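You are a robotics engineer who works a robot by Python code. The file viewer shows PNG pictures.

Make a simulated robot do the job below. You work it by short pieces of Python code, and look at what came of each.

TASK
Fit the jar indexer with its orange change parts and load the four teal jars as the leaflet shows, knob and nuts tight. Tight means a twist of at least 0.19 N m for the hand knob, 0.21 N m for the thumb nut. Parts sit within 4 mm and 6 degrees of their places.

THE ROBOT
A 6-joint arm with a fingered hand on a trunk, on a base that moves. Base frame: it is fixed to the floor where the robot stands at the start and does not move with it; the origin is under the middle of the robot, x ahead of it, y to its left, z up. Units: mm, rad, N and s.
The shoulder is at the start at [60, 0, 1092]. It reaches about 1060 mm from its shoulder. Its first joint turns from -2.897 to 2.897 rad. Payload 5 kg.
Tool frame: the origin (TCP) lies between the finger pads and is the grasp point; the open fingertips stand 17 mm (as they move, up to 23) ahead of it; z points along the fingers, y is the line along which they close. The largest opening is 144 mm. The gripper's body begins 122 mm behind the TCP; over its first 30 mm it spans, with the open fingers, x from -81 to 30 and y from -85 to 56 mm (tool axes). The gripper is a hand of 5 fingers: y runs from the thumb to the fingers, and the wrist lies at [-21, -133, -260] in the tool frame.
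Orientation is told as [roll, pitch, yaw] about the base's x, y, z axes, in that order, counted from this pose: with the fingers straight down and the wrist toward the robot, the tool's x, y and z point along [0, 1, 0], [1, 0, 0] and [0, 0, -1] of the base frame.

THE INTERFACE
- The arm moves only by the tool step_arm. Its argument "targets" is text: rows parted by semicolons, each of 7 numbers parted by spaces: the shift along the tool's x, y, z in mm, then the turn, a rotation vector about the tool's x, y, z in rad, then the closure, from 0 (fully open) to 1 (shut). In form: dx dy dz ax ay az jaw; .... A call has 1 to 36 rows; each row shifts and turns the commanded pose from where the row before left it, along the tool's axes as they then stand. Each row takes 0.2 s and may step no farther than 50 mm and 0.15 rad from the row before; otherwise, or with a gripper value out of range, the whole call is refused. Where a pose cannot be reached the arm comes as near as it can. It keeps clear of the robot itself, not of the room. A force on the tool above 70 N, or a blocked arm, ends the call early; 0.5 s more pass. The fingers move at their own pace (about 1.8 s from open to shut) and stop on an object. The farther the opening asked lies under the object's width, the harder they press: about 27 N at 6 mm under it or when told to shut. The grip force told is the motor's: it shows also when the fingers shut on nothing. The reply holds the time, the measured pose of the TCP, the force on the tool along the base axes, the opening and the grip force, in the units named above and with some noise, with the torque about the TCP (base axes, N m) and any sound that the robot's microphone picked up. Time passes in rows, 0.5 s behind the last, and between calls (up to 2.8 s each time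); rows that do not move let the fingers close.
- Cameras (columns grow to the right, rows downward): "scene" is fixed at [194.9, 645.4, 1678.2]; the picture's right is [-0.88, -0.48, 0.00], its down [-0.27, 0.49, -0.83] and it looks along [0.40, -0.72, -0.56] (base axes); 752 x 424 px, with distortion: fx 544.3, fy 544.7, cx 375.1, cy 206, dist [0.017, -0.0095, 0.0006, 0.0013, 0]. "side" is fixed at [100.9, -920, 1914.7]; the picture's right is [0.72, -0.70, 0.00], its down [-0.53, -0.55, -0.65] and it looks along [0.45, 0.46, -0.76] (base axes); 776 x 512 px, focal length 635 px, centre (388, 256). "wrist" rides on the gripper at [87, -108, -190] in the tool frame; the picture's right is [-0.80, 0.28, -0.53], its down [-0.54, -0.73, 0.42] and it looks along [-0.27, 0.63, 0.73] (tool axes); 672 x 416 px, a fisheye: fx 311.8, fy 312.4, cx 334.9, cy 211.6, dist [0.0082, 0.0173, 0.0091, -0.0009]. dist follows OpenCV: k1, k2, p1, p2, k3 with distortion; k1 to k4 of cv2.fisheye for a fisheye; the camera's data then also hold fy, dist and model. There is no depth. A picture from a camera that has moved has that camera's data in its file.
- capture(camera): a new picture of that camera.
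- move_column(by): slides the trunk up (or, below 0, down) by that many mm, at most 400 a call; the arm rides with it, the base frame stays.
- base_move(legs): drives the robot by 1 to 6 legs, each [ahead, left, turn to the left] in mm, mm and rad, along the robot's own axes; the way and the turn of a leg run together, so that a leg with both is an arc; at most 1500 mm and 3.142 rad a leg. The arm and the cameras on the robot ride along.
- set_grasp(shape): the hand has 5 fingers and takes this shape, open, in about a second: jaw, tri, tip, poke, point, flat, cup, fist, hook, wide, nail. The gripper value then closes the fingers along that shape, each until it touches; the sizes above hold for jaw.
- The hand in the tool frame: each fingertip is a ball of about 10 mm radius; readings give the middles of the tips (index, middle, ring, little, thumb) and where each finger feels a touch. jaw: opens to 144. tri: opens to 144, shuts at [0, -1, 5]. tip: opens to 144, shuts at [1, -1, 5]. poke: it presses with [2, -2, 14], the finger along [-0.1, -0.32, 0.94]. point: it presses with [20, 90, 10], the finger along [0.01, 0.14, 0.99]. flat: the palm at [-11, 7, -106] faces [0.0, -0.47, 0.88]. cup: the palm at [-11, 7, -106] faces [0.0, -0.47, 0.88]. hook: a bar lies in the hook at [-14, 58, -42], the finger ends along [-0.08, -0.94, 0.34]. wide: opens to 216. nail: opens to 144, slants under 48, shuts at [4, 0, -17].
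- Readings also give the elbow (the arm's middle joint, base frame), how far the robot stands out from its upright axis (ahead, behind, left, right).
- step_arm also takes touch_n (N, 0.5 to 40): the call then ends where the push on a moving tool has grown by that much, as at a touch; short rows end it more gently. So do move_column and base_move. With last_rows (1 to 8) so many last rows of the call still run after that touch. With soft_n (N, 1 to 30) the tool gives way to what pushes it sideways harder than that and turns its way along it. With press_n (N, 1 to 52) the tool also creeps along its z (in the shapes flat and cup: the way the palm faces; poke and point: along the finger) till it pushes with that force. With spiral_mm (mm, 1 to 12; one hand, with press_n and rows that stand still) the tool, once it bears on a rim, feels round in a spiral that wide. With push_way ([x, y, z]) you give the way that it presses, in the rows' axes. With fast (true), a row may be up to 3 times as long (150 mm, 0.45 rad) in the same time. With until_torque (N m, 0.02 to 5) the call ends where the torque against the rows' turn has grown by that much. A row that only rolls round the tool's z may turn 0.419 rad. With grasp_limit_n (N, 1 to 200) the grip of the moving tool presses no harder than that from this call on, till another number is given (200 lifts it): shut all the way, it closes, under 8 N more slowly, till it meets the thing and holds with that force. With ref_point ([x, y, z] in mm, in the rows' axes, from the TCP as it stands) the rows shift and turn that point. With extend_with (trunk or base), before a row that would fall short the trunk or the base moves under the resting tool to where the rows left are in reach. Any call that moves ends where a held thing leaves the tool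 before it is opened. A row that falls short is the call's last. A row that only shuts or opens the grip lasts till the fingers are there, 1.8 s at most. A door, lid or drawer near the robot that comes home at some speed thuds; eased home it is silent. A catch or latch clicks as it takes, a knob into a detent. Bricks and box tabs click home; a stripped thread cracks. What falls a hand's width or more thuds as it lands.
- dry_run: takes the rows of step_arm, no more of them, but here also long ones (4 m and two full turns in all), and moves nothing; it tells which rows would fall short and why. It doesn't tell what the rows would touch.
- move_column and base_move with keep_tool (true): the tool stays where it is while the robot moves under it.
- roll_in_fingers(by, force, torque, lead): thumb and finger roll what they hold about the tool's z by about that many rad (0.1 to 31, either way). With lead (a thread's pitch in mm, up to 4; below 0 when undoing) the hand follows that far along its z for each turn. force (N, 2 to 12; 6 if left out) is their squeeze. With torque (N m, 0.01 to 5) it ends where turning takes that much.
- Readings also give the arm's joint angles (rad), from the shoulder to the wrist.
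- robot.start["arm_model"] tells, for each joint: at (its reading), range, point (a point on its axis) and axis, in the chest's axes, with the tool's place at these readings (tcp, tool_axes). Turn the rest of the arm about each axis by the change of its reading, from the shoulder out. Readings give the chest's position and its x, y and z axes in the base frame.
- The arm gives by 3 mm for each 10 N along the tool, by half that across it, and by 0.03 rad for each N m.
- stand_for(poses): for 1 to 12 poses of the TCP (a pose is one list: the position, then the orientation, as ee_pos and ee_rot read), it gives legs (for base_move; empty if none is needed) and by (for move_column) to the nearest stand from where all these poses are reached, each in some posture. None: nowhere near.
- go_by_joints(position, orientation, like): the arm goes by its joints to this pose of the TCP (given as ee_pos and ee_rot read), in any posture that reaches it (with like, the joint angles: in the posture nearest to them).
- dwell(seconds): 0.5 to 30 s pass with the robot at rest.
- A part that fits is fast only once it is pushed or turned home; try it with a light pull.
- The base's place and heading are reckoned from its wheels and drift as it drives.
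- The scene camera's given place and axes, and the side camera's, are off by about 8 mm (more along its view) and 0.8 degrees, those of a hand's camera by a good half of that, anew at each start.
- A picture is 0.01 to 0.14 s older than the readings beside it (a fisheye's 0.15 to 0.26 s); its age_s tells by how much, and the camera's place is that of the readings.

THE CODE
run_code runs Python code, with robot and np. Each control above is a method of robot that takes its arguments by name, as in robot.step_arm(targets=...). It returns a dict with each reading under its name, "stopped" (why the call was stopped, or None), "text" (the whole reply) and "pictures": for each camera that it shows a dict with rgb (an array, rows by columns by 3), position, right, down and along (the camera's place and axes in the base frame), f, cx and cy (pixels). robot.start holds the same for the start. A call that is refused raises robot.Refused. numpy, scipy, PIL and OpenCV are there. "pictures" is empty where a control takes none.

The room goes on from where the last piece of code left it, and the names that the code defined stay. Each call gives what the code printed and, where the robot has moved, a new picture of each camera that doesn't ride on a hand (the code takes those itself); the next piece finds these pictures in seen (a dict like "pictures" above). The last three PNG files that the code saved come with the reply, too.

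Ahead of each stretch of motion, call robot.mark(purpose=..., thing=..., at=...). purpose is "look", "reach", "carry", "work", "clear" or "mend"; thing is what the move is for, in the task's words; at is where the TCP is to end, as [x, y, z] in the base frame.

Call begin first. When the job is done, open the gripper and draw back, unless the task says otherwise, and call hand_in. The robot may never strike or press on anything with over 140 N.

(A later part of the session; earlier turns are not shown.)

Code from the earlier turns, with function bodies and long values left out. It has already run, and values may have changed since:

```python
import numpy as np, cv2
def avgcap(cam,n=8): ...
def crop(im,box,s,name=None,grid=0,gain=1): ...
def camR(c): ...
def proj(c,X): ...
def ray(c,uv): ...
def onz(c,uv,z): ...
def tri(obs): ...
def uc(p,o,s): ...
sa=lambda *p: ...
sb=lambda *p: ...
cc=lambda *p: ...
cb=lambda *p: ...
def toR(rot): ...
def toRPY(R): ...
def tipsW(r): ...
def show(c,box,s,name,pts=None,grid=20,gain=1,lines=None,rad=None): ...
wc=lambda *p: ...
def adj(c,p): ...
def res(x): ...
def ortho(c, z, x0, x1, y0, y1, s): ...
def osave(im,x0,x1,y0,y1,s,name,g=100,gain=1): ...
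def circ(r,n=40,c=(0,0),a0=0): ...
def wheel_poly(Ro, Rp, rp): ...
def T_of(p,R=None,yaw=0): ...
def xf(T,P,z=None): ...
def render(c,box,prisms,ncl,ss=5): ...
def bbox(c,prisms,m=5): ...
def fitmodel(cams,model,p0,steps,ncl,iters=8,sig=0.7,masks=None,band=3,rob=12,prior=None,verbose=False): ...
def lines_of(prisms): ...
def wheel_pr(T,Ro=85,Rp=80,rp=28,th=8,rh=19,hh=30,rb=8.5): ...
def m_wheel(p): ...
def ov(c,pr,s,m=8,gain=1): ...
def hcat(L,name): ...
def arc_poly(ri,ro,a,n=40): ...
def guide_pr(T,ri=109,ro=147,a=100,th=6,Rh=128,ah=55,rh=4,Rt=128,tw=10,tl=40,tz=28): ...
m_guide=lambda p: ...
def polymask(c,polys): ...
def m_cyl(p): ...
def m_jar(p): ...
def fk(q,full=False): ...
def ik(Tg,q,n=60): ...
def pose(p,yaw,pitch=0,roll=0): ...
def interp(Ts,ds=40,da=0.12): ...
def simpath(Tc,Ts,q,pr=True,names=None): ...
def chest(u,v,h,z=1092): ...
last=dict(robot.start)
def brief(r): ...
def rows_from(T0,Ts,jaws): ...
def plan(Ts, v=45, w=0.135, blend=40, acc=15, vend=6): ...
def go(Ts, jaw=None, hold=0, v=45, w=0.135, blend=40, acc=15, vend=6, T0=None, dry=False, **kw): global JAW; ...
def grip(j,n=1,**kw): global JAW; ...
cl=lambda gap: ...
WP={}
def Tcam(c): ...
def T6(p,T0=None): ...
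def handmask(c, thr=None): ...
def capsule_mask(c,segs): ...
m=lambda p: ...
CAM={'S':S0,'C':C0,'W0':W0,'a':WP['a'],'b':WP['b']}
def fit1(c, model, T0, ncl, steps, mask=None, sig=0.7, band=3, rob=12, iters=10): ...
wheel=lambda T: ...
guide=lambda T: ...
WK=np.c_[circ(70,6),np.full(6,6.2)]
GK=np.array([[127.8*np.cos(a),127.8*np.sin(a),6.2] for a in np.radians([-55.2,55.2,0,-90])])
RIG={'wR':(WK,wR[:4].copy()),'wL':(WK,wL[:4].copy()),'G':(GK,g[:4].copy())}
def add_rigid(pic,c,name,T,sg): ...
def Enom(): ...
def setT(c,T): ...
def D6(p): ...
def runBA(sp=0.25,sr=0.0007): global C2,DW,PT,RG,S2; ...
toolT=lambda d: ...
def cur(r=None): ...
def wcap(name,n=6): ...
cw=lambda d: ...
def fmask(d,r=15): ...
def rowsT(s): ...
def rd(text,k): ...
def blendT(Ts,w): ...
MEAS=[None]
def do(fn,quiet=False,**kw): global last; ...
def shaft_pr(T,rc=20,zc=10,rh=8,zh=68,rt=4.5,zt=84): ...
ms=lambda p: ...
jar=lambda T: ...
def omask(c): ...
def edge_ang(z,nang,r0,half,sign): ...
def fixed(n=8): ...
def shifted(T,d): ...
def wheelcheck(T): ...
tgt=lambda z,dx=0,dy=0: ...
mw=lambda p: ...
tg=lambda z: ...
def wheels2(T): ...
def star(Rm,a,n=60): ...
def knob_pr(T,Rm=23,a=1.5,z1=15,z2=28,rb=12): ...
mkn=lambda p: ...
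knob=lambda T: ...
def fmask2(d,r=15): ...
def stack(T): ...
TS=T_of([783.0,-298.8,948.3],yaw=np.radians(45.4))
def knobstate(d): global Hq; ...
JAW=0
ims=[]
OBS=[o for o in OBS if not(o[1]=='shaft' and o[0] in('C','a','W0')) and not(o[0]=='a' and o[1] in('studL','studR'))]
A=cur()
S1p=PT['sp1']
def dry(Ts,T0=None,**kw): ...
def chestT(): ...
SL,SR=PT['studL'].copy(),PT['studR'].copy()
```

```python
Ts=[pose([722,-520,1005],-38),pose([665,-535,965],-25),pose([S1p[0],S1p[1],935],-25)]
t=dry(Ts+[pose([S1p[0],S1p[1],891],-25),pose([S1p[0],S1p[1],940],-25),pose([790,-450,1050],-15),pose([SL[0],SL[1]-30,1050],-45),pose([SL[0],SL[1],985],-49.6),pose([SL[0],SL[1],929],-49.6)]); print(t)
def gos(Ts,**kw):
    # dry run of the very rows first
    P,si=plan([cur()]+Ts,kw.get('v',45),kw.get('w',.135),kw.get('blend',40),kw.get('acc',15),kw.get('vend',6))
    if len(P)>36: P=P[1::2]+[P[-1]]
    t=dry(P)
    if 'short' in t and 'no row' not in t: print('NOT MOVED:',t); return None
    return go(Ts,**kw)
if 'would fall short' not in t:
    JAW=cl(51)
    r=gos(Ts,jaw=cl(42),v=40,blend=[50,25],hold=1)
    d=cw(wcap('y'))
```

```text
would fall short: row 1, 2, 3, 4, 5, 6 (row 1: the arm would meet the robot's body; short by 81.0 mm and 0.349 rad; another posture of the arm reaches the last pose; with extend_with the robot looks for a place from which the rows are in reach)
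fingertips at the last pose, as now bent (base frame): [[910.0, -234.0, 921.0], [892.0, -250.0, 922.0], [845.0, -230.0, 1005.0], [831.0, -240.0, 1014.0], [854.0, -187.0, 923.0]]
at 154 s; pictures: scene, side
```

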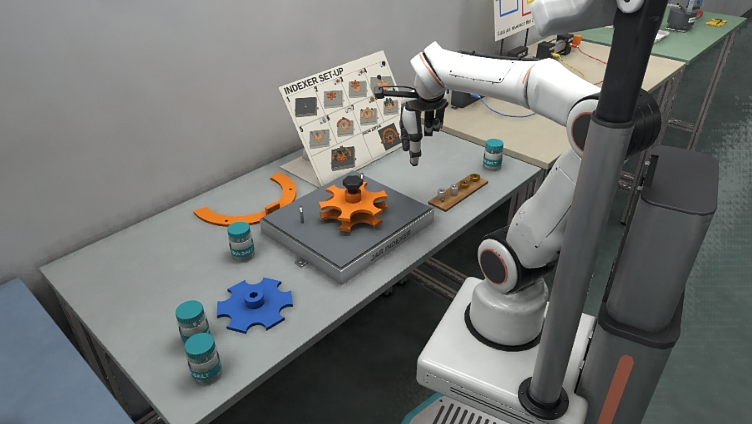

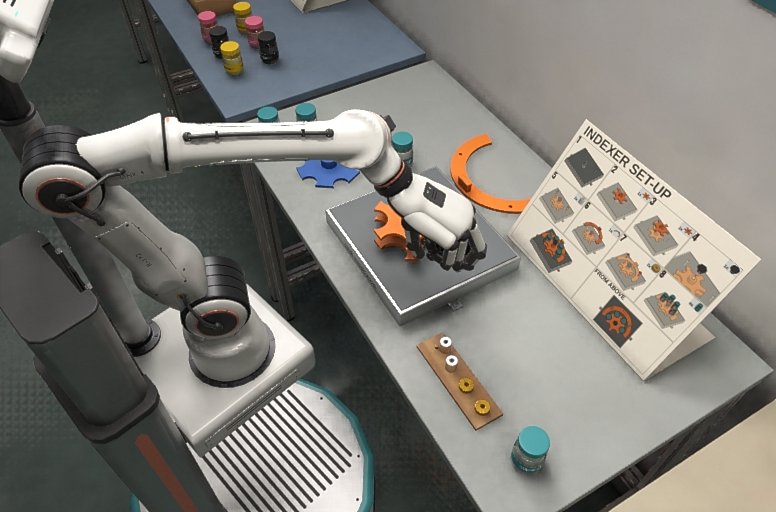

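```python
tail=[pose([670,-535,960],-25),pose([S1p[0],S1p[1],935],-25),pose([S1p[0],S1p[1],891],-25)]
for nm,Ts in {'A':[pose([730,-470,1020],-58)],'B':[pose([735,-490,1010],-52),pose([725,-535,985],-35)]+tail,'C':[pose([715,-490,1000],-56),pose([700,-540,970],-35)]+tail,'D':[pose([700,-480,990],-56),pose([680,-530,960],-35)]+tail}.items():
    print(nm,dry(Ts).split('\n')[0]); simpath(chestT(),[cur()]+Ts,np.array(last['joint angles']))
```

```text
A every row is in reach
0 err 0.0 smin 0.28 dq 0.06 [ 0.51 -0.36  2.18 -0.67  0.91  0.49] elbow [ 285. -171. 1345.]
B would fall short: row 1, 2, 3, 4, 5 (row 1: the arm would meet the robot's body; short by 60.0 mm and 0.105 rad; another posture of the arm reaches the last pose; with extend_with the robot looks for a place from which the rows are in reach)
0 err 0.0 smin 0.25 dq 0.11 [ 0.6  -0.32  2.18 -0.51  0.8   0.28] elbow [ 300. -172. 1349.]
1 err 0.1 smin 0.22 dq 0.30 [ 0.83 -0.22  2.16  0.06  0.68 -0.54] elbow [ 334. -184. 1354.]
2 err 0.1 smin 0.24 dq 0.30 [ 1.01 -0.26  2.26  0.36  0.77 -1.13] elbow [ 333. -167. 1352.]
3 err 0.0 smin 0.25 dq 0.12 [ 1.07 -0.3   2.35  0.44  0.75 -1.26] elbow [ 329. -155. 1350.]
4 err 0.0 smin 0.22 dq 0.08 [ 1.07 -0.23  2.41  0.59  0.63 -1.37] elbow [ 340. -175. 1354.]
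C would fall short: row 1, 2, 3, 4, 5 (row 1: the arm would meet the robot's body; short by 55.0 mm and 0.035 rad; another posture of the arm reaches the last pose; with extend_with the robot looks for a place from which the rows are in reach)
0 err 0.0 smin 0.25 dq 0.10 [ 0.6  -0.36  2.23 -0.57  0.8   0.38] elbow [ 290. -164. 1346.]
1 err 0.1 smin 0.21 dq 0.28 [ 0.89 -0.25  2.22  0.14  0.66 -0.66] elbow [ 331. -175. 1353.]
2 err 0.0 smin 0.24 dq 0.25 [ 1.01 -0.26  2.26  0.36  0.77 -1.14] elbow [ 333. -167. 1352.]
3 err 0.0 smin 0.25 dq 0.12 [ 1.07 -0.3   2.35  0.44  0.75 -1.26] elbow [ 329. -155. 1350.]
4 err 0.0 smin 0.22 dq 0.08 [ 1.07 -0.23  2.41  0.59  0.63 -1.37] elbow [ 340. -175. 1354.]
D would fall short: row 1, 2, 3, 4, 5 (row 1: the arm would meet the robot's body; short by 53.0 mm and 0.035 rad; another posture of the arm reaches the last pose; with extend_with the robot looks for a place from which the rows are in reach)
0 err 0.0 smin 0.24 dq 0.11 [ 0.6  -0.41  2.29 -0.57  0.79  0.39] elbow [ 276. -155. 1341.]
1 err 0.1 smin 0.20 dq 0.30 [ 0.92 -0.3   2.29  0.18  0.65 -0.71] elbow [ 321. -160. 1350.]
2 err 0.0 smin 0.23 dq 0.22 [ 1.01 -0.26  2.26  0.36  0.77 -1.14] elbow [ 333. -167. 1352.]
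3 err 0.0 smin 0.25 dq 0.12 [ 1.07 -0.3   2.35  0.44  0.75 -1.26] elbow [ 329. -155. 1350.]
4 err 0.0 smin 0.22 dq 0.08 [ 1.07 -0.23  2.41  0.59  0.63 -1.37] elbow [ 340. -175. 1354.]
at 154 s; pictures: scene, side
```

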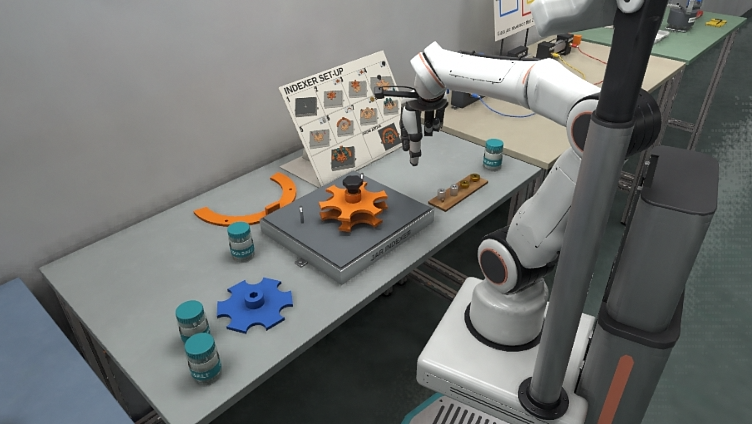

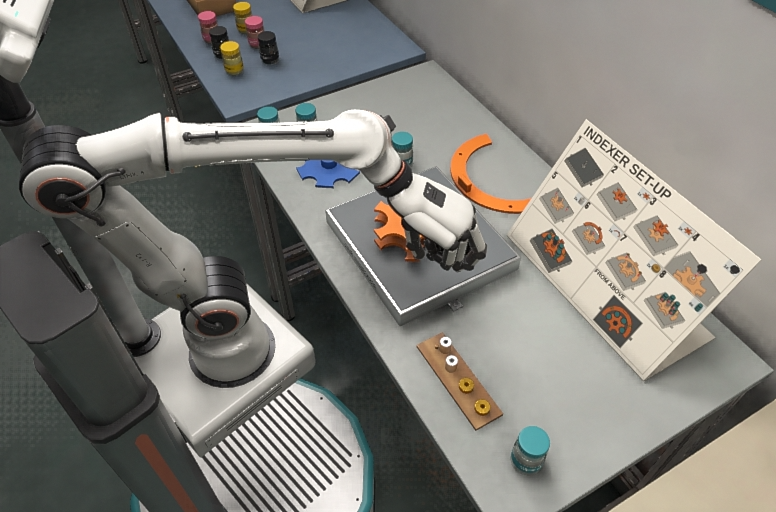

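```python
Ts=[pose([738,-475,1018],-58),pose([722,-535,985],-35),pose([665,-535,958],-25),pose([S1p[0],S1p[1],935],-25)]
t=dry(Ts+[pose([S1p[0],S1p[1],891],-25),pose([S1p[0],S1p[1],950],-25),pose([790,-450,1050],-15),pose([SL[0],SL[1]-30,1050],-45),pose([SL[0],SL[1],985],-49.6),pose([SL[0],SL[1],929],-49.6)]); print(t)
if 'would fall short' not in t:
    JAW=cl(51)
    r=gos(Ts,jaw=cl(42),v=40,blend=[25,30,20],hold=1)
    d=cw(wcap('y'))
```

```text
every row is in reach
fingertips at the last pose, as now bent (base frame): [[910.0, -234.0, 921.0], [892.0, -250.0, 922.0], [845.0, -230.0, 1005.0], [831.0, -240.0, 1014.0], [854.0, -187.0, 923.0]]
time_s 157.3 | ee_pos [643.0, -526.2, 935.4] | ee_rot [0.0, 0.004, -0.433] | ft_force [0.1, -0.2, -0.5] | wrist_torque [0.0, -0.03, -0.01] | finger_gap 43.6 | gripper_force 0.2 | stopped None
    fingertips: [[12.3, 30.5, 6.0], [-12.6, 31.4, 5.4], [-34.6, -10.2, -78.2], [-52.3, -11.6, -87.9], [0.3, -32.6, 4.0]]
    joints allow a turn about the tool's z of: [0.175, -1.571]
    meas [ 642.6 -526.6  935.7] [  0.03   0.29 -24.75] cmd [ 642.4 -526.8  935.2] [  0.01   0.07 -24.94]
at 157 s; pictures: scene, side, w.png
```

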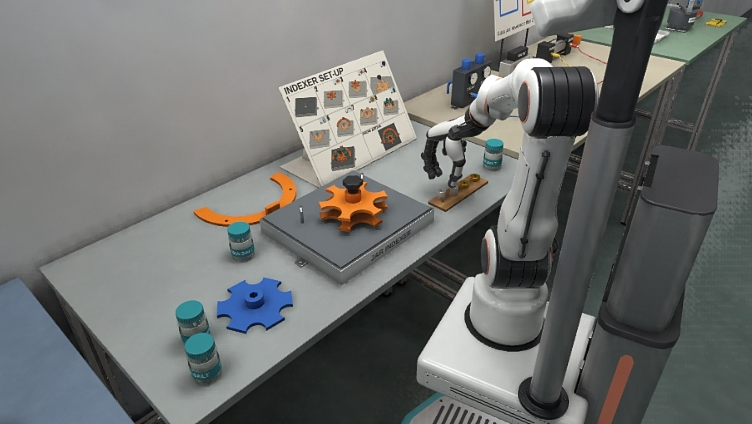

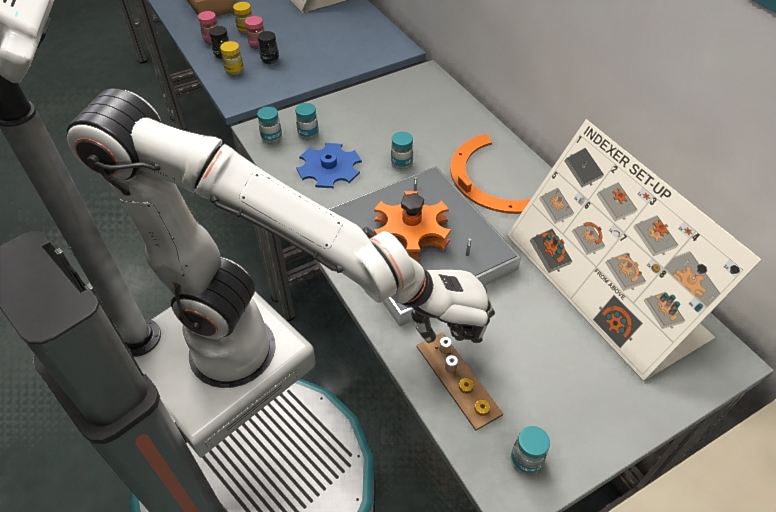

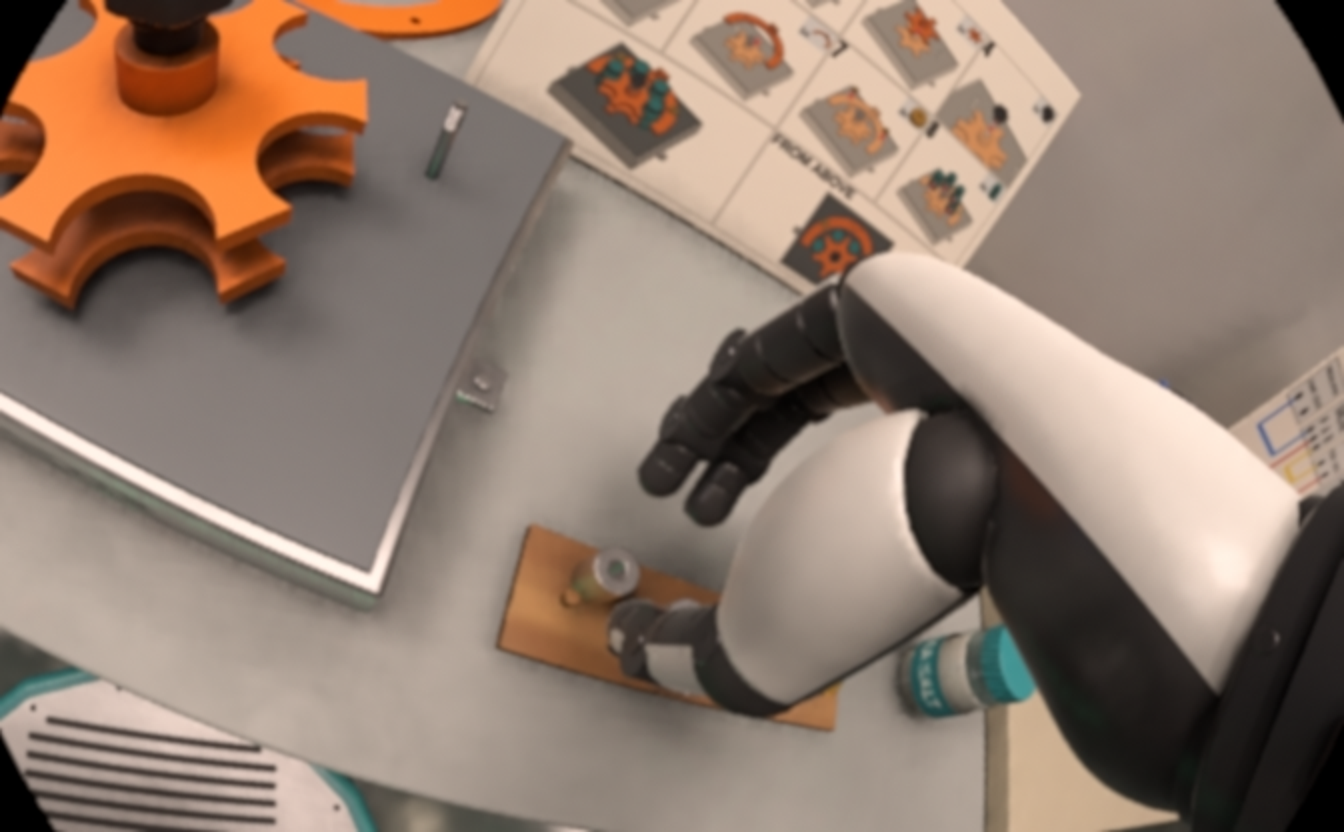

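```python
spacer=lambda T:[(T,circ(11),0,26,1,2),(T,circ(4.2,16),26,26,None,3)]
def fitsmall(d,model,T0,ncl=4,mask=None,steps=[.3,.3,0,0,0,0]): return fit1(d,model,T0,ncl,steps,mask,sig=1.0,band=3,iters=12,rob=20)
T=fitsmall(d,spacer,T_of(PT['sp1']-[0,0,26]),mask=fmask(d,12)); Hs=np.linalg.inv(d['T'])@T; Ts_=cur()@Hs; print(T[:3,3],Ts_[:3,3])
im1=ov(d,spacer(T),10,m=12)
c0=(T[:3,3]+Ts_[:3,3])/2
B=pose([c0[0],c0[1],891],-25)@T_of([0,-1.5,0])
go([B],v=20,acc=10,vend=4,hold=1)
d=cw(wcap('z'))
T=fitsmall(d,spacer,T,mask=fmask(d,12)); Hs=np.linalg.inv(d['T'])@T; print('in tool',Hs[:3,3]); im2=ov(d,spacer(T),10,m=12)
if np.abs(Hs[:2,3]-[0,1.5]).max()<2.5:
    grip(cl(4),2,grasp_limit_n=12); d=cw(wcap('aa')); T=fitsmall(d,spacer,T,mask=fmask(d,11)); Hs=np.linalg.inv(d['T'])@T; print('in tool',Hs[:3,3])
hcat([im1,im2,ov(d,spacer(T),10,m=12)],'a.png')
```

```text
[ 644.82917084 -525.43501165  868.15805011] [ 645.32785801 -525.35073387  867.29295248]
time_s 158.5 | ee_pos [643.9, -525.5, 891.6] | ee_rot [-0.003, 0.0, -0.431] | ft_force [0.4, 0.2, -0.1] | wrist_torque [0.0, -0.01, 0.02] | finger_gap 43.4 | gripper_force 0.0 | stopped None
    fingertips: [[12.3, 30.5, 6.0], [-12.6, 31.4, 5.4], [-34.6, -10.2, -78.2], [-52.3, -11.6, -87.9], [0.3, -32.6, 4.0]]
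    joints allow a turn about the tool's z of: [0.175, -1.571]
    meas [ 643.3 -525.2  891.8] [ -0.2    0.01 -24.73] cmd [ 643.6 -524.9  891.2] [ -0.05   0.   -24.93]
in tool [-0.58148138  0.02810589 25.11344434]
time_s 160.2 | ee_pos [643.8, -525.4, 891.6] | ee_rot [-0.003, 0.0, -0.431] | ft_force [0.4, -0.2, -0.1] | wrist_torque [0.0, 0.01, 0.02] | finger_gap 13.6 | gripper_force 8.2 | stopped None
    mean force: [-0.03, 0.09, 0.09]
    fingertips: [[12.4, 14.6, 5.1], [-12.9, 17.3, 5.4], [-35.1, -9.2, -88.0], [-50.6, -9.0, -96.1], [0.0, -18.3, 3.5]]
    touch: [[6.3, 8.4, 4.7], [-10.0, 9.7, 4.7], -, -, [-2.9, -9.1, 3.7]]
    joints allow a turn about the tool's z of: [0.175, -1.571]
    meas [ 643.2 -525.2  891.8] [ -0.21   0.   -24.74] cmd [ 643.5 -525.   891.3] [ -0.09   0.   -24.89]
in tool [-3.71249976  1.80857159 22.59029203]
at 160 s; pictures: scene, side, w.png, a.png
```

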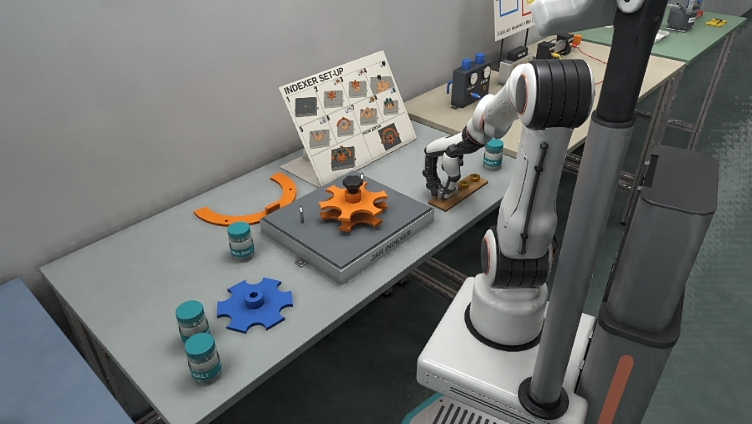

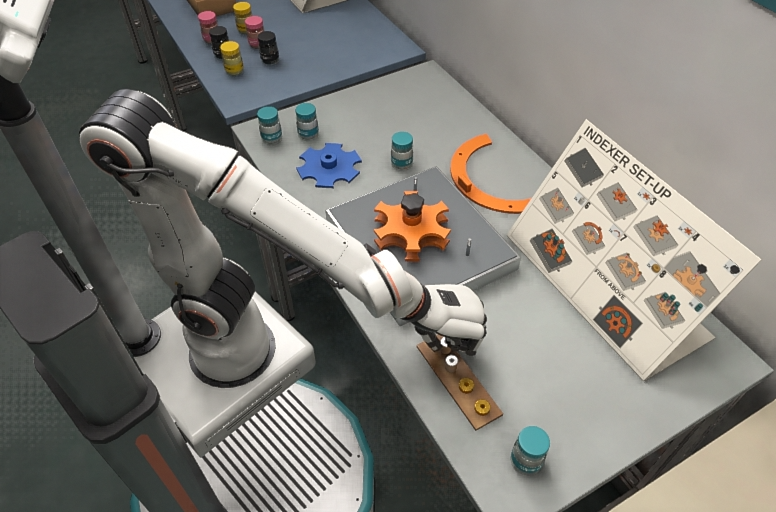

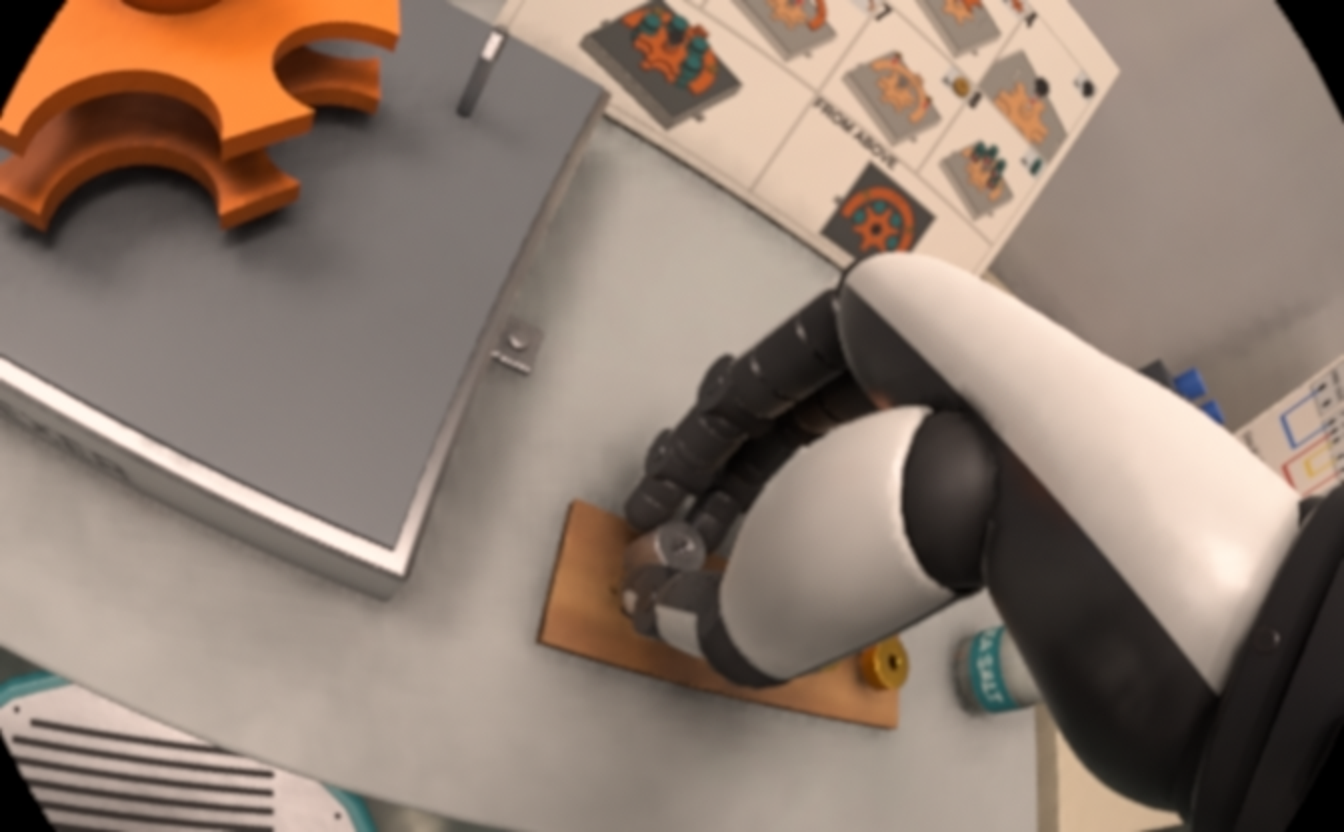

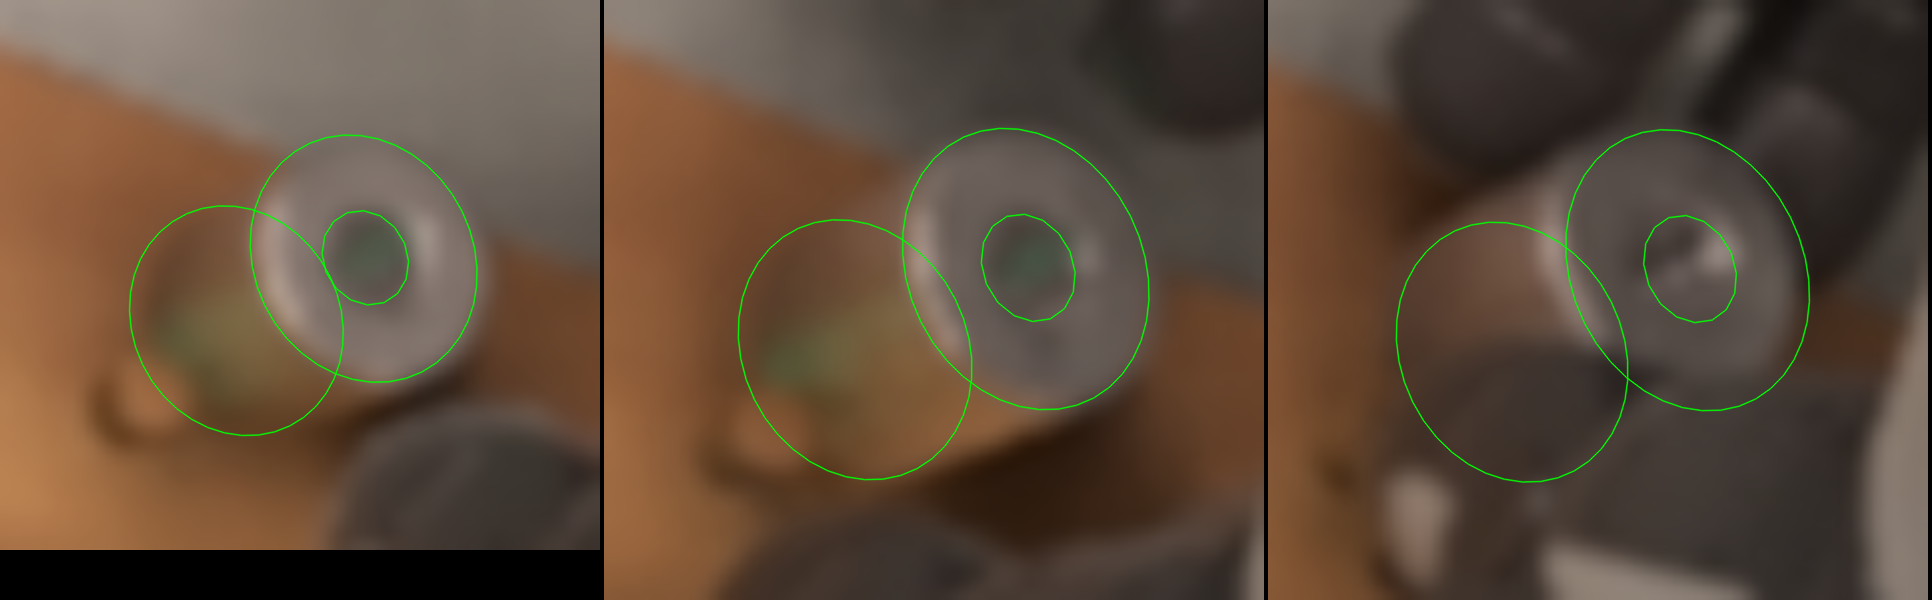

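```python
robot.mark(purpose='carry',thing='first spacer',at=[878.5,-216,931])
Hs=T_of([-2.4,1.8,25.0],np.diag([1,-1,-1.]))
def over(p,yaw,H,zb):
    B=pose([0,0,0],yaw); B[:3,3]=np.array([p[0],p[1],zb])-B[:3,:3]@H[:3,3]; return B
A=cur(); B=over(SL,-49.6,Hs,961)
r=gos([shifted(A,[0,0,70]),pose([800,-440,1048],-20),shifted(B,[0,-30,62]),B],jaw=[1,1,1,1],v=45,acc=13,vend=4,blend=[35,70,30],hold=1)
d=cw(wcap('ab')); Sn,Cn=fixed()
studp=lambda p:[(T_of([p[0],p[1],905.4]),circ(4,16),0,47.4,1,1)]
Tn=cur()@Hs; pr=spacer(Tn)+studp(SL); prw=spacer(d['T']@Hs)+studp(SL)
hcat([ov(d,prw,10,m=10,gain=1.6),crop(d['rgb'],bbox(d,prw,10),10,None,5,gain=1.6)],'a.png')
hcat([ov(Sn,pr,14,gain=1.4),crop(Sn['rgb'],bbox(Sn,pr,8),14,None,5,gain=1.4),ov(Cn,pr,14,gain=1.4),crop(Cn['rgb'],bbox(Cn,pr,8),14,None,5,gain=1.4)],'b.png')
```

```text
time_s 164.4 | ee_pos [880.1, -212.6, 983.8] | ee_rot [-0.002, 0.0, -0.86] | ft_force [-0.5, 0.7, 0.0] | wrist_torque [0.01, -0.04, 0.02] | finger_gap 12.9 | gripper_force 8.8 | stopped None
    fingertips: [[11.8, 13.0, 5.0], [-12.9, 17.3, 5.4], [-35.7, -5.1, -92.7], [-51.9, -7.9, -101.0], [0.0, -18.3, 3.5]]
    touch: [[5.4, 8.3, 5.5], [-10.1, 9.5, 5.4], -, -, [-3.4, -10.3, 3.6]]
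    joints allow a turn about the tool's z of: [2.094, -0.698]
    meas [ 879.5 -211.8  983.8] [ -0.18  -0.05 -49.29] cmd [ 879.2 -212.9  985.4] [ -0.04  -0.01 -49.52]
at 164 s; pictures: scene, side, w.png, a.png, b.png
```

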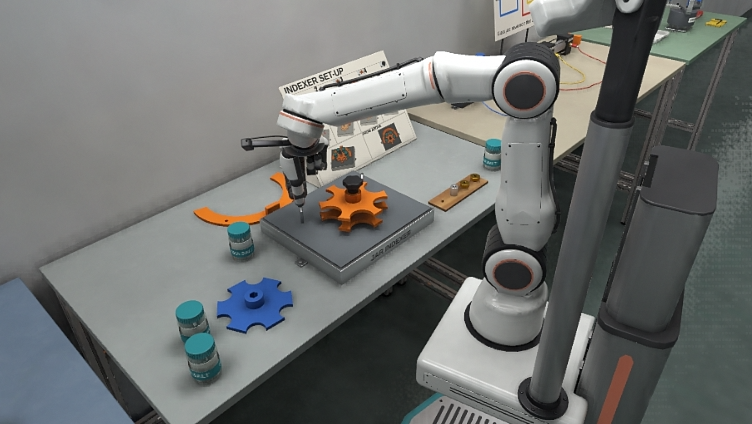

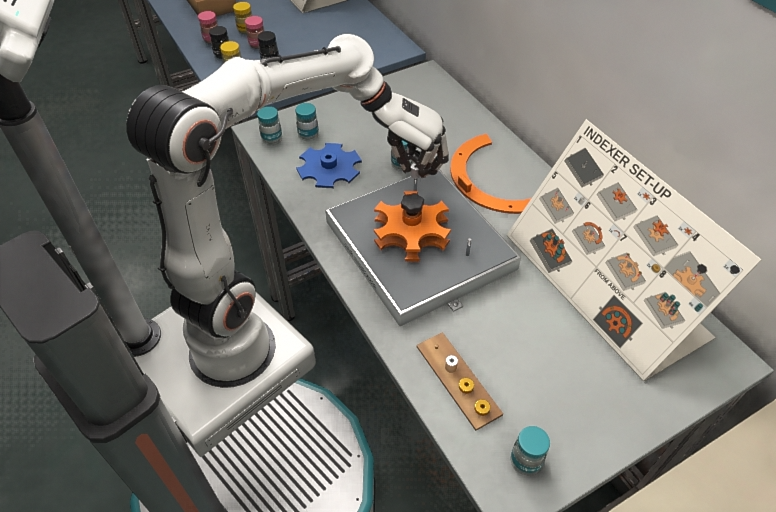

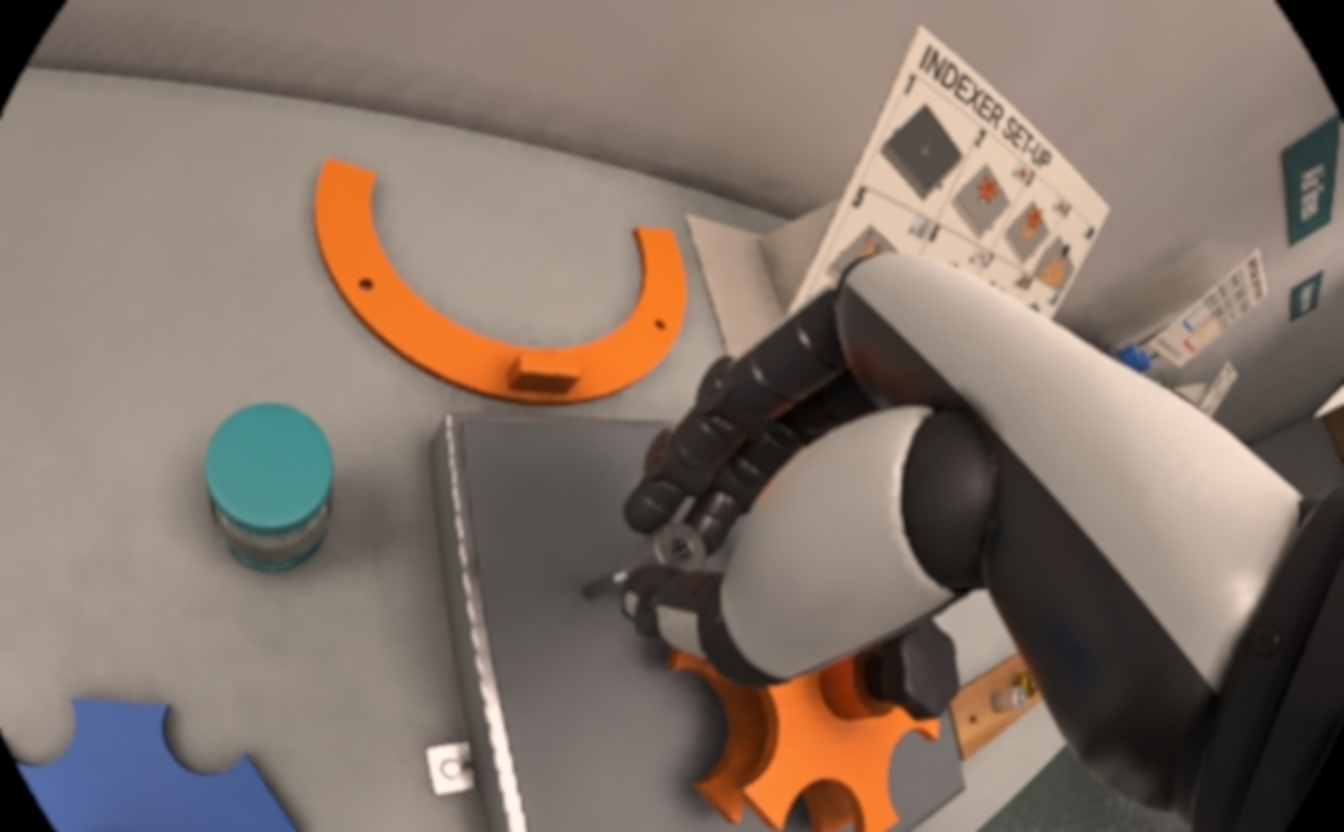

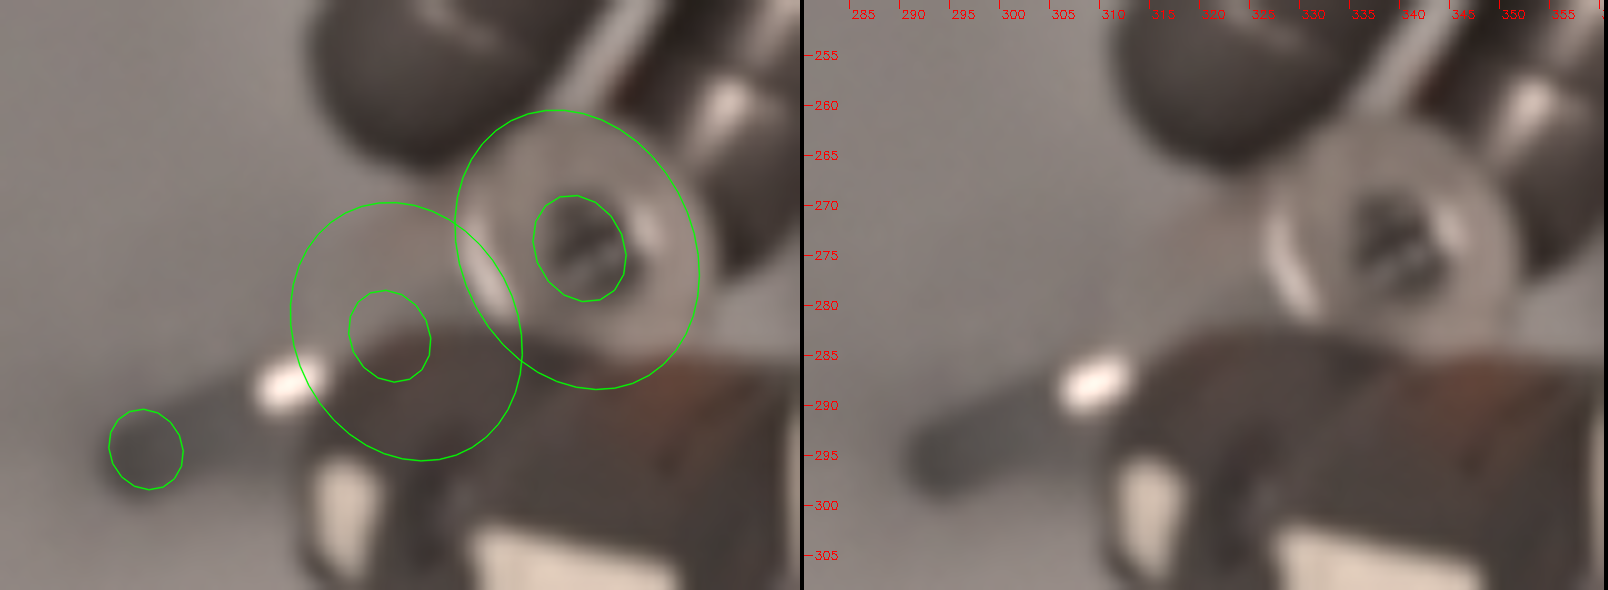

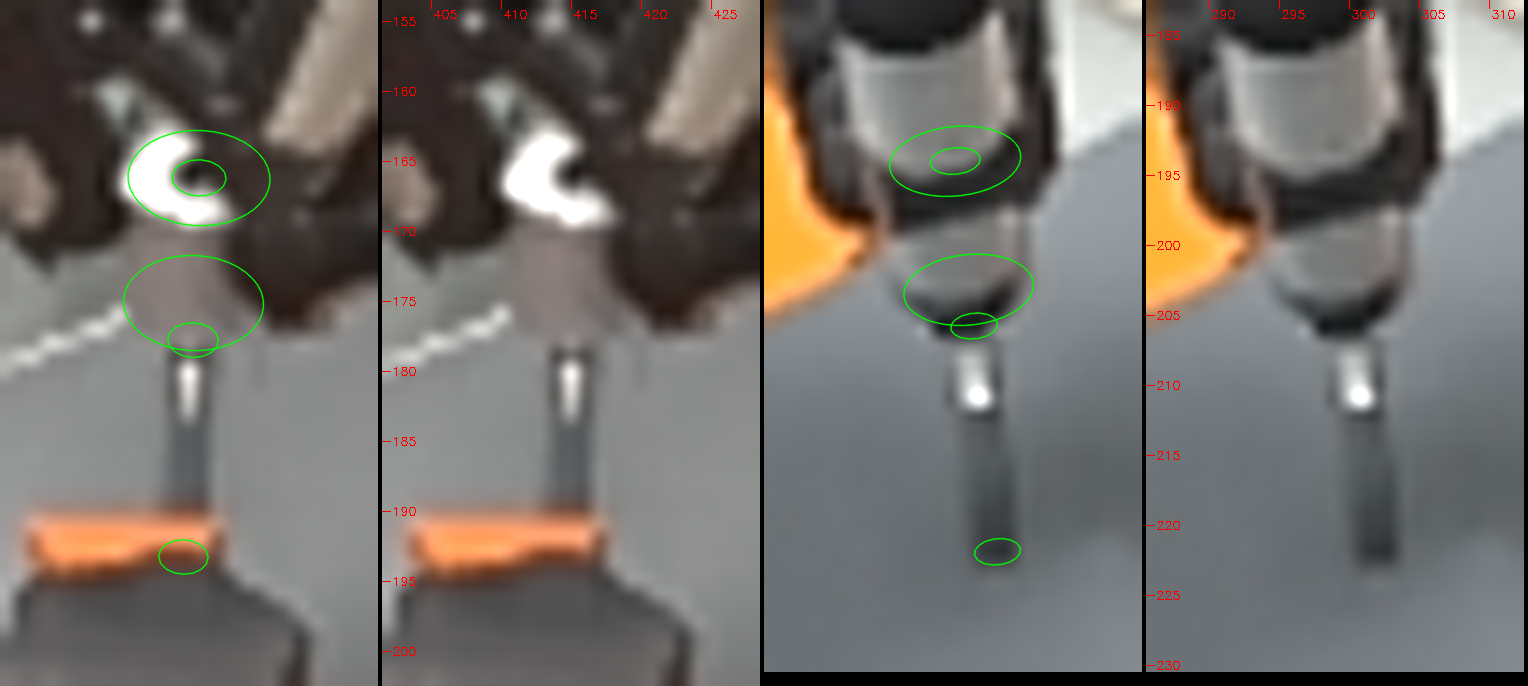

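```python
def ontoolz(d,uv,zt):
    r=ray(d,uv)[0]; n=d['T'][:3,2]; t=(zt+n@d['T'][:3,3]-n@d['position'])/(n@r); return d['position']+t*r
top=ontoolz(d,[339.4,274.6],-1.0); sb=onz(d,[[294.3,295.0]],905.4)[0]
print(top,sb,xf(np.linalg.inv(d['T']),top)); off=(sb-top)[:2]; print('offset',off)
# the stud's thread highlight and the guide as a check of the camera's place
Tg=fit1(d,guide,T_of(RG['G'][:3],yaw=np.radians(RG['G'][3])),6,[.5,.5,1,0,0,.3],handmask(d),sig=1.0); print('guide seen - known',Tg[:3,3]-RG['G'][:3])
Tj=fit1(d,jar,T_of(PT['jM']),4,[.4,.4,.8,0,0,0],sig=1.0,rob=15); print('jar',Tj[:3,3]-PT['jM'])
```

```text
[ 877.745903   -214.71359424  984.76929027] [ 878.24755995 -215.11247085  905.4       ] [[-3.24279037  1.99230325 -1.        ]]
offset [ 0.50165694 -0.39887661]
guide seen - known [-0.1570085   0.71496253 -1.27433728]
jar [-2.00126742  0.95124257  1.74995726]
at 164 s; pictures: none, as the robot has not moved
```

```python
A=cur()
r=go([shifted(A,[*off,-3]),shifted(A,[*off,-59])],v=5,acc=2,vend=3,blend=1,touch_n=3.5)
print('bottom z',MEAS[0][2,3]-25)
d=cw(wcap('ac')); Sn,Cn=fixed(); Tn=cur()@Hs; pr=spacer(Tn)+studp(SL); prw=spacer(d['T']@Hs)+studp(SL)
hcat([ov(d,prw,10,m=14,gain=1.6),ov(Sn,pr,14,gain=1.4),ov(Cn,pr,14,gain=1.4)],'a.png')
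```

```text
time_s 168.0 | ee_pos [880.6, -213.5, 928.0] | ee_rot [-0.002, 0.0, -0.86] | ft_force [0.8, -0.3, -0.3] | wrist_torque [-0.02, 0.02, -0.03] | finger_gap 14.2 | gripper_force 10.2 | stopped stopped in row 14: the force on the tool changed by as much as was asked; the commanded pose now lies on the row's line, as far along as the tool got
    fingertips: [[11.8, 13.0, 5.0], [-11.4, 16.5, 4.8], [-35.7, -5.1, -92.7], [-51.9, -7.9, -101.0], [0.0, -18.3, 3.5]]
    touch: [[4.8, 8.3, 5.1], [-9.8, 9.5, 4.7], -, -, [-3.0, -10.4, 3.8]]
    joints allow a turn about the tool's z of: [2.967, -0.524]
    stopped in row 14: the force on the tool changed by as much as was asked; the commanded pose now lies on the row's line, as far along as the tool got
    meas [ 880.  -213.4  927.8] [ -0.16   0.   -49.28] cmd [ 880.  -213.4  927.8] [ -0.16   0.   -49.28]
bottom z 902.7519100293
at 168 s; pictures: scene, side, w.png, a.png
```

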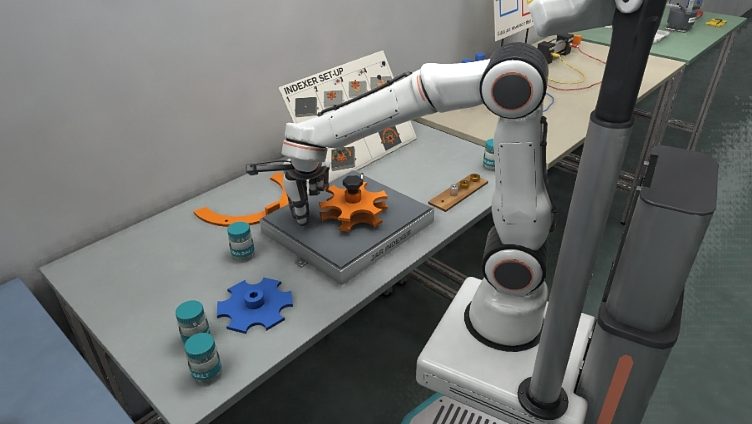

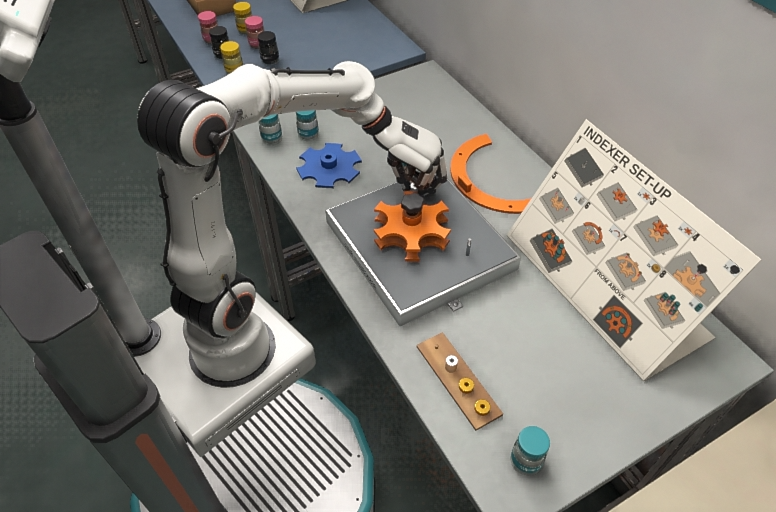

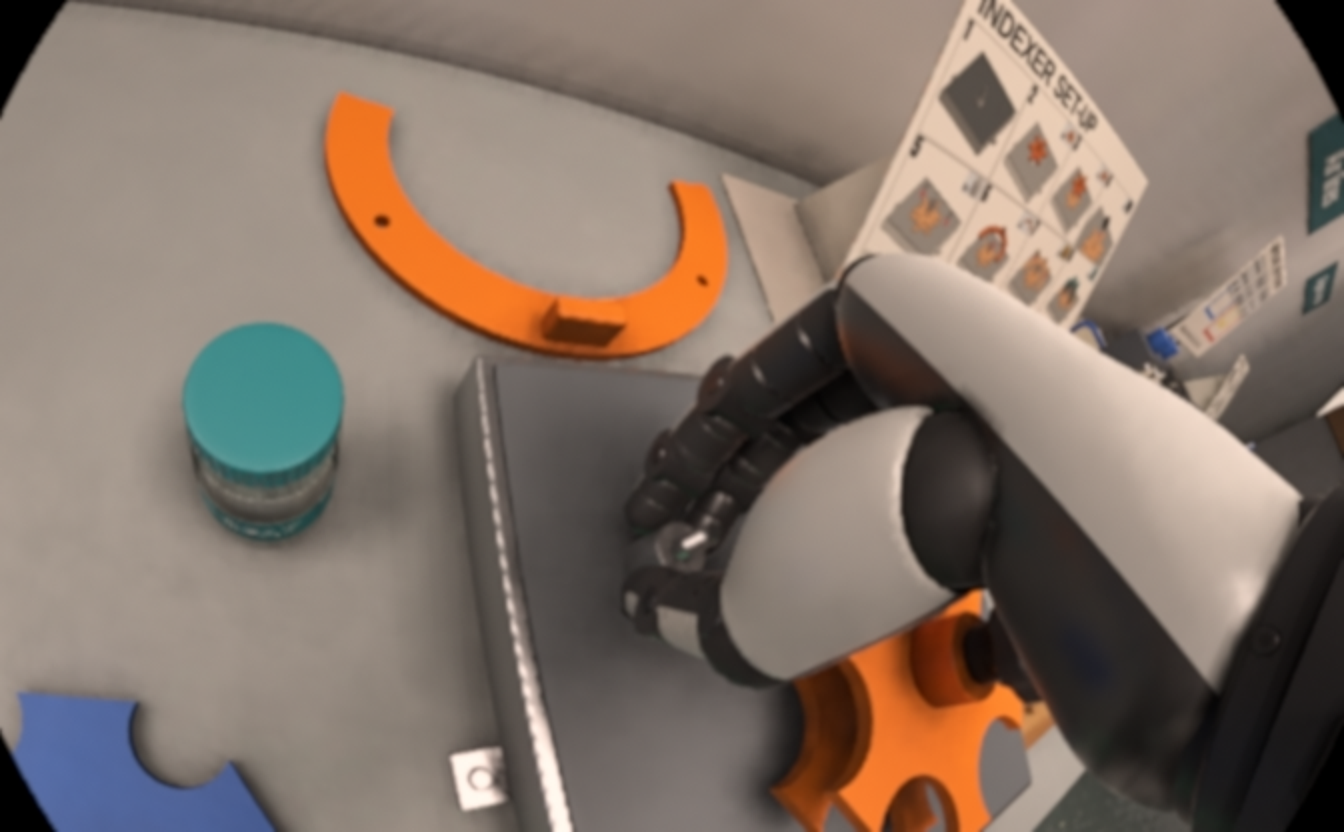

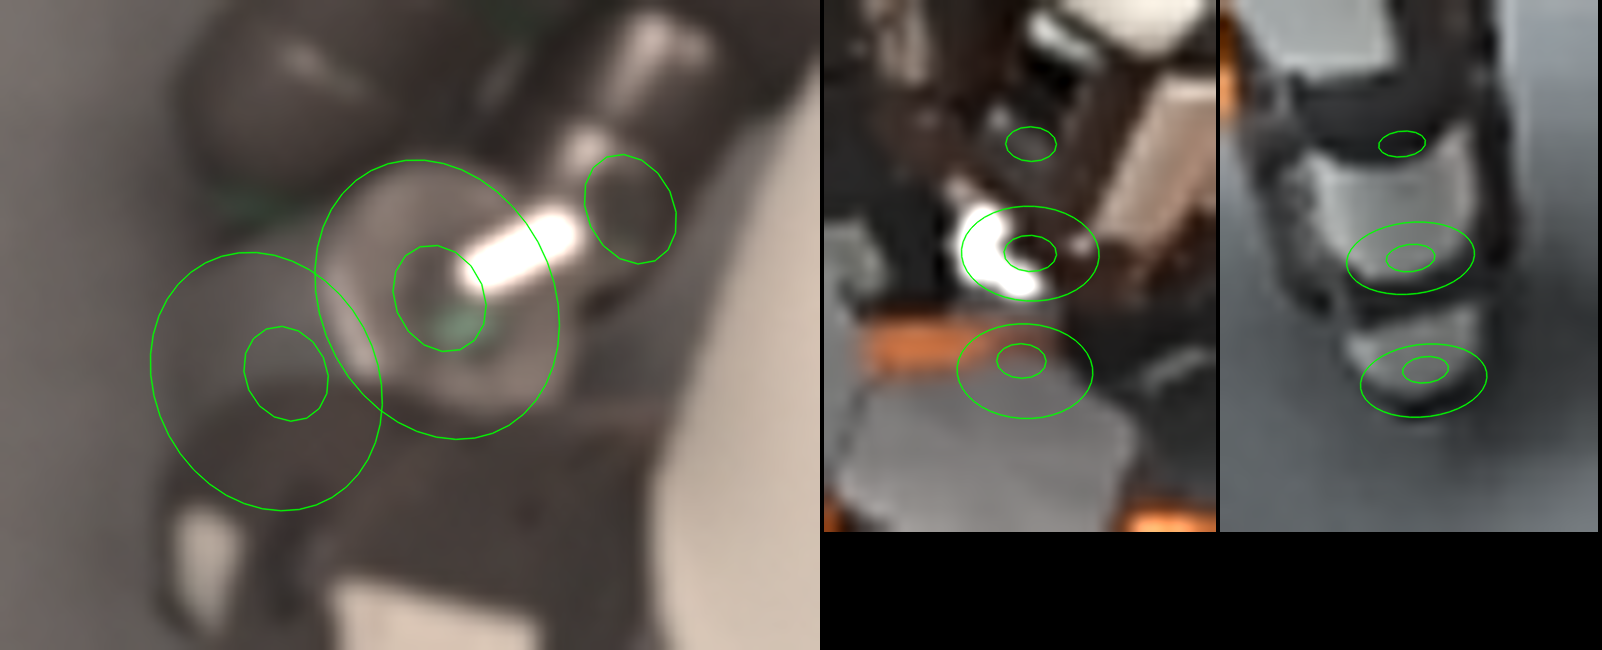

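```python
robot.mark(purpose='clear',thing='first spacer',at=[880,-213,1040])
grip(cl(42))
A=cur(); S2p=PT['sp2']+[1.5,1,0]
robot.mark(purpose='reach',thing='second spacer',at=[621,-561,891])
r=gos([shifted(A,[0,0,125]),pose([800,-450,1045],-25),pose([670,-560,975],-18),pose([S2p[0],S2p[1],935],-18)],v=45,blend=[45,60,30],hold=1)
d=cw(wcap('ad'))
T=fitsmall(d,spacer,T_of(S2p-[0,0,26]),mask=fmask(d,12)); Hs=np.linalg.inv(d['T'])@T; Ts_=cur()@Hs; print(T[:3,3],Ts_[:3,3])
Sn,Cn=fixed(); pr=spacer(T_of([SL[0],SL[1],905.4]))+studp(SL)
hcat([ov(d,spacer(T),10,m=12),ov(Sn,pr,14,gain=1.4),ov(Cn,pr,14,gain=1.4)],'a.png')
```

```text
time_s 169.7 | ee_pos [880.4, -213.6, 927.7] | ee_rot [-0.002, 0.0, -0.86] | ft_force [0.1, 0.2, -0.5] | wrist_torque [0.0, -0.03, -0.01] | finger_gap 42.9 | gripper_force 0.0 | stopped None
    mean force: [0.08, 0.12, -0.26]
    fingertips: [[12.2, 31.5, 5.1], [-11.8, 31.2, 5.2], [-34.6, -9.7, -80.1], [-51.0, -11.7, -87.1], [-1.8, -32.2, 4.2]]
    joints allow a turn about the tool's z of: [2.967, -0.524]
    meas [ 879.7 -213.5  927.4] [ -0.15   0.01 -49.28] cmd [ 879.9 -213.4  927.7] [ -0.15   0.   -49.28]
time_s 174.3 | ee_pos [622.0, -559.4, 935.8] | ee_rot [0.001, -0.002, -0.318] | ft_force [-0.3, 0.3, 0.0] | wrist_torque [-0.03, -0.02, 0.01] | finger_gap 42.9 | gripper_force 0.0 | stopped None
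    fingertips: [[12.2, 31.5, 5.1], [-11.8, 31.2, 5.2], [-34.6, -9.7, -80.1], [-51.0, -11.7, -87.1], [-0.2, -31.8, 4.4]]
    joints allow a turn about the tool's z of: [0.349, -1.396]
    meas [ 621.2 -559.6  935.5] [  0.11  -0.06 -18.24] cmd [ 621.8 -560.4  935.1] [  0.03  -0.02 -18.06]
[ 620.72398096 -560.66957971  866.63641204] [ 622.1572719  -561.48753483  866.63678774]
at 174 s; pictures: scene, side, w.png, a.png
```

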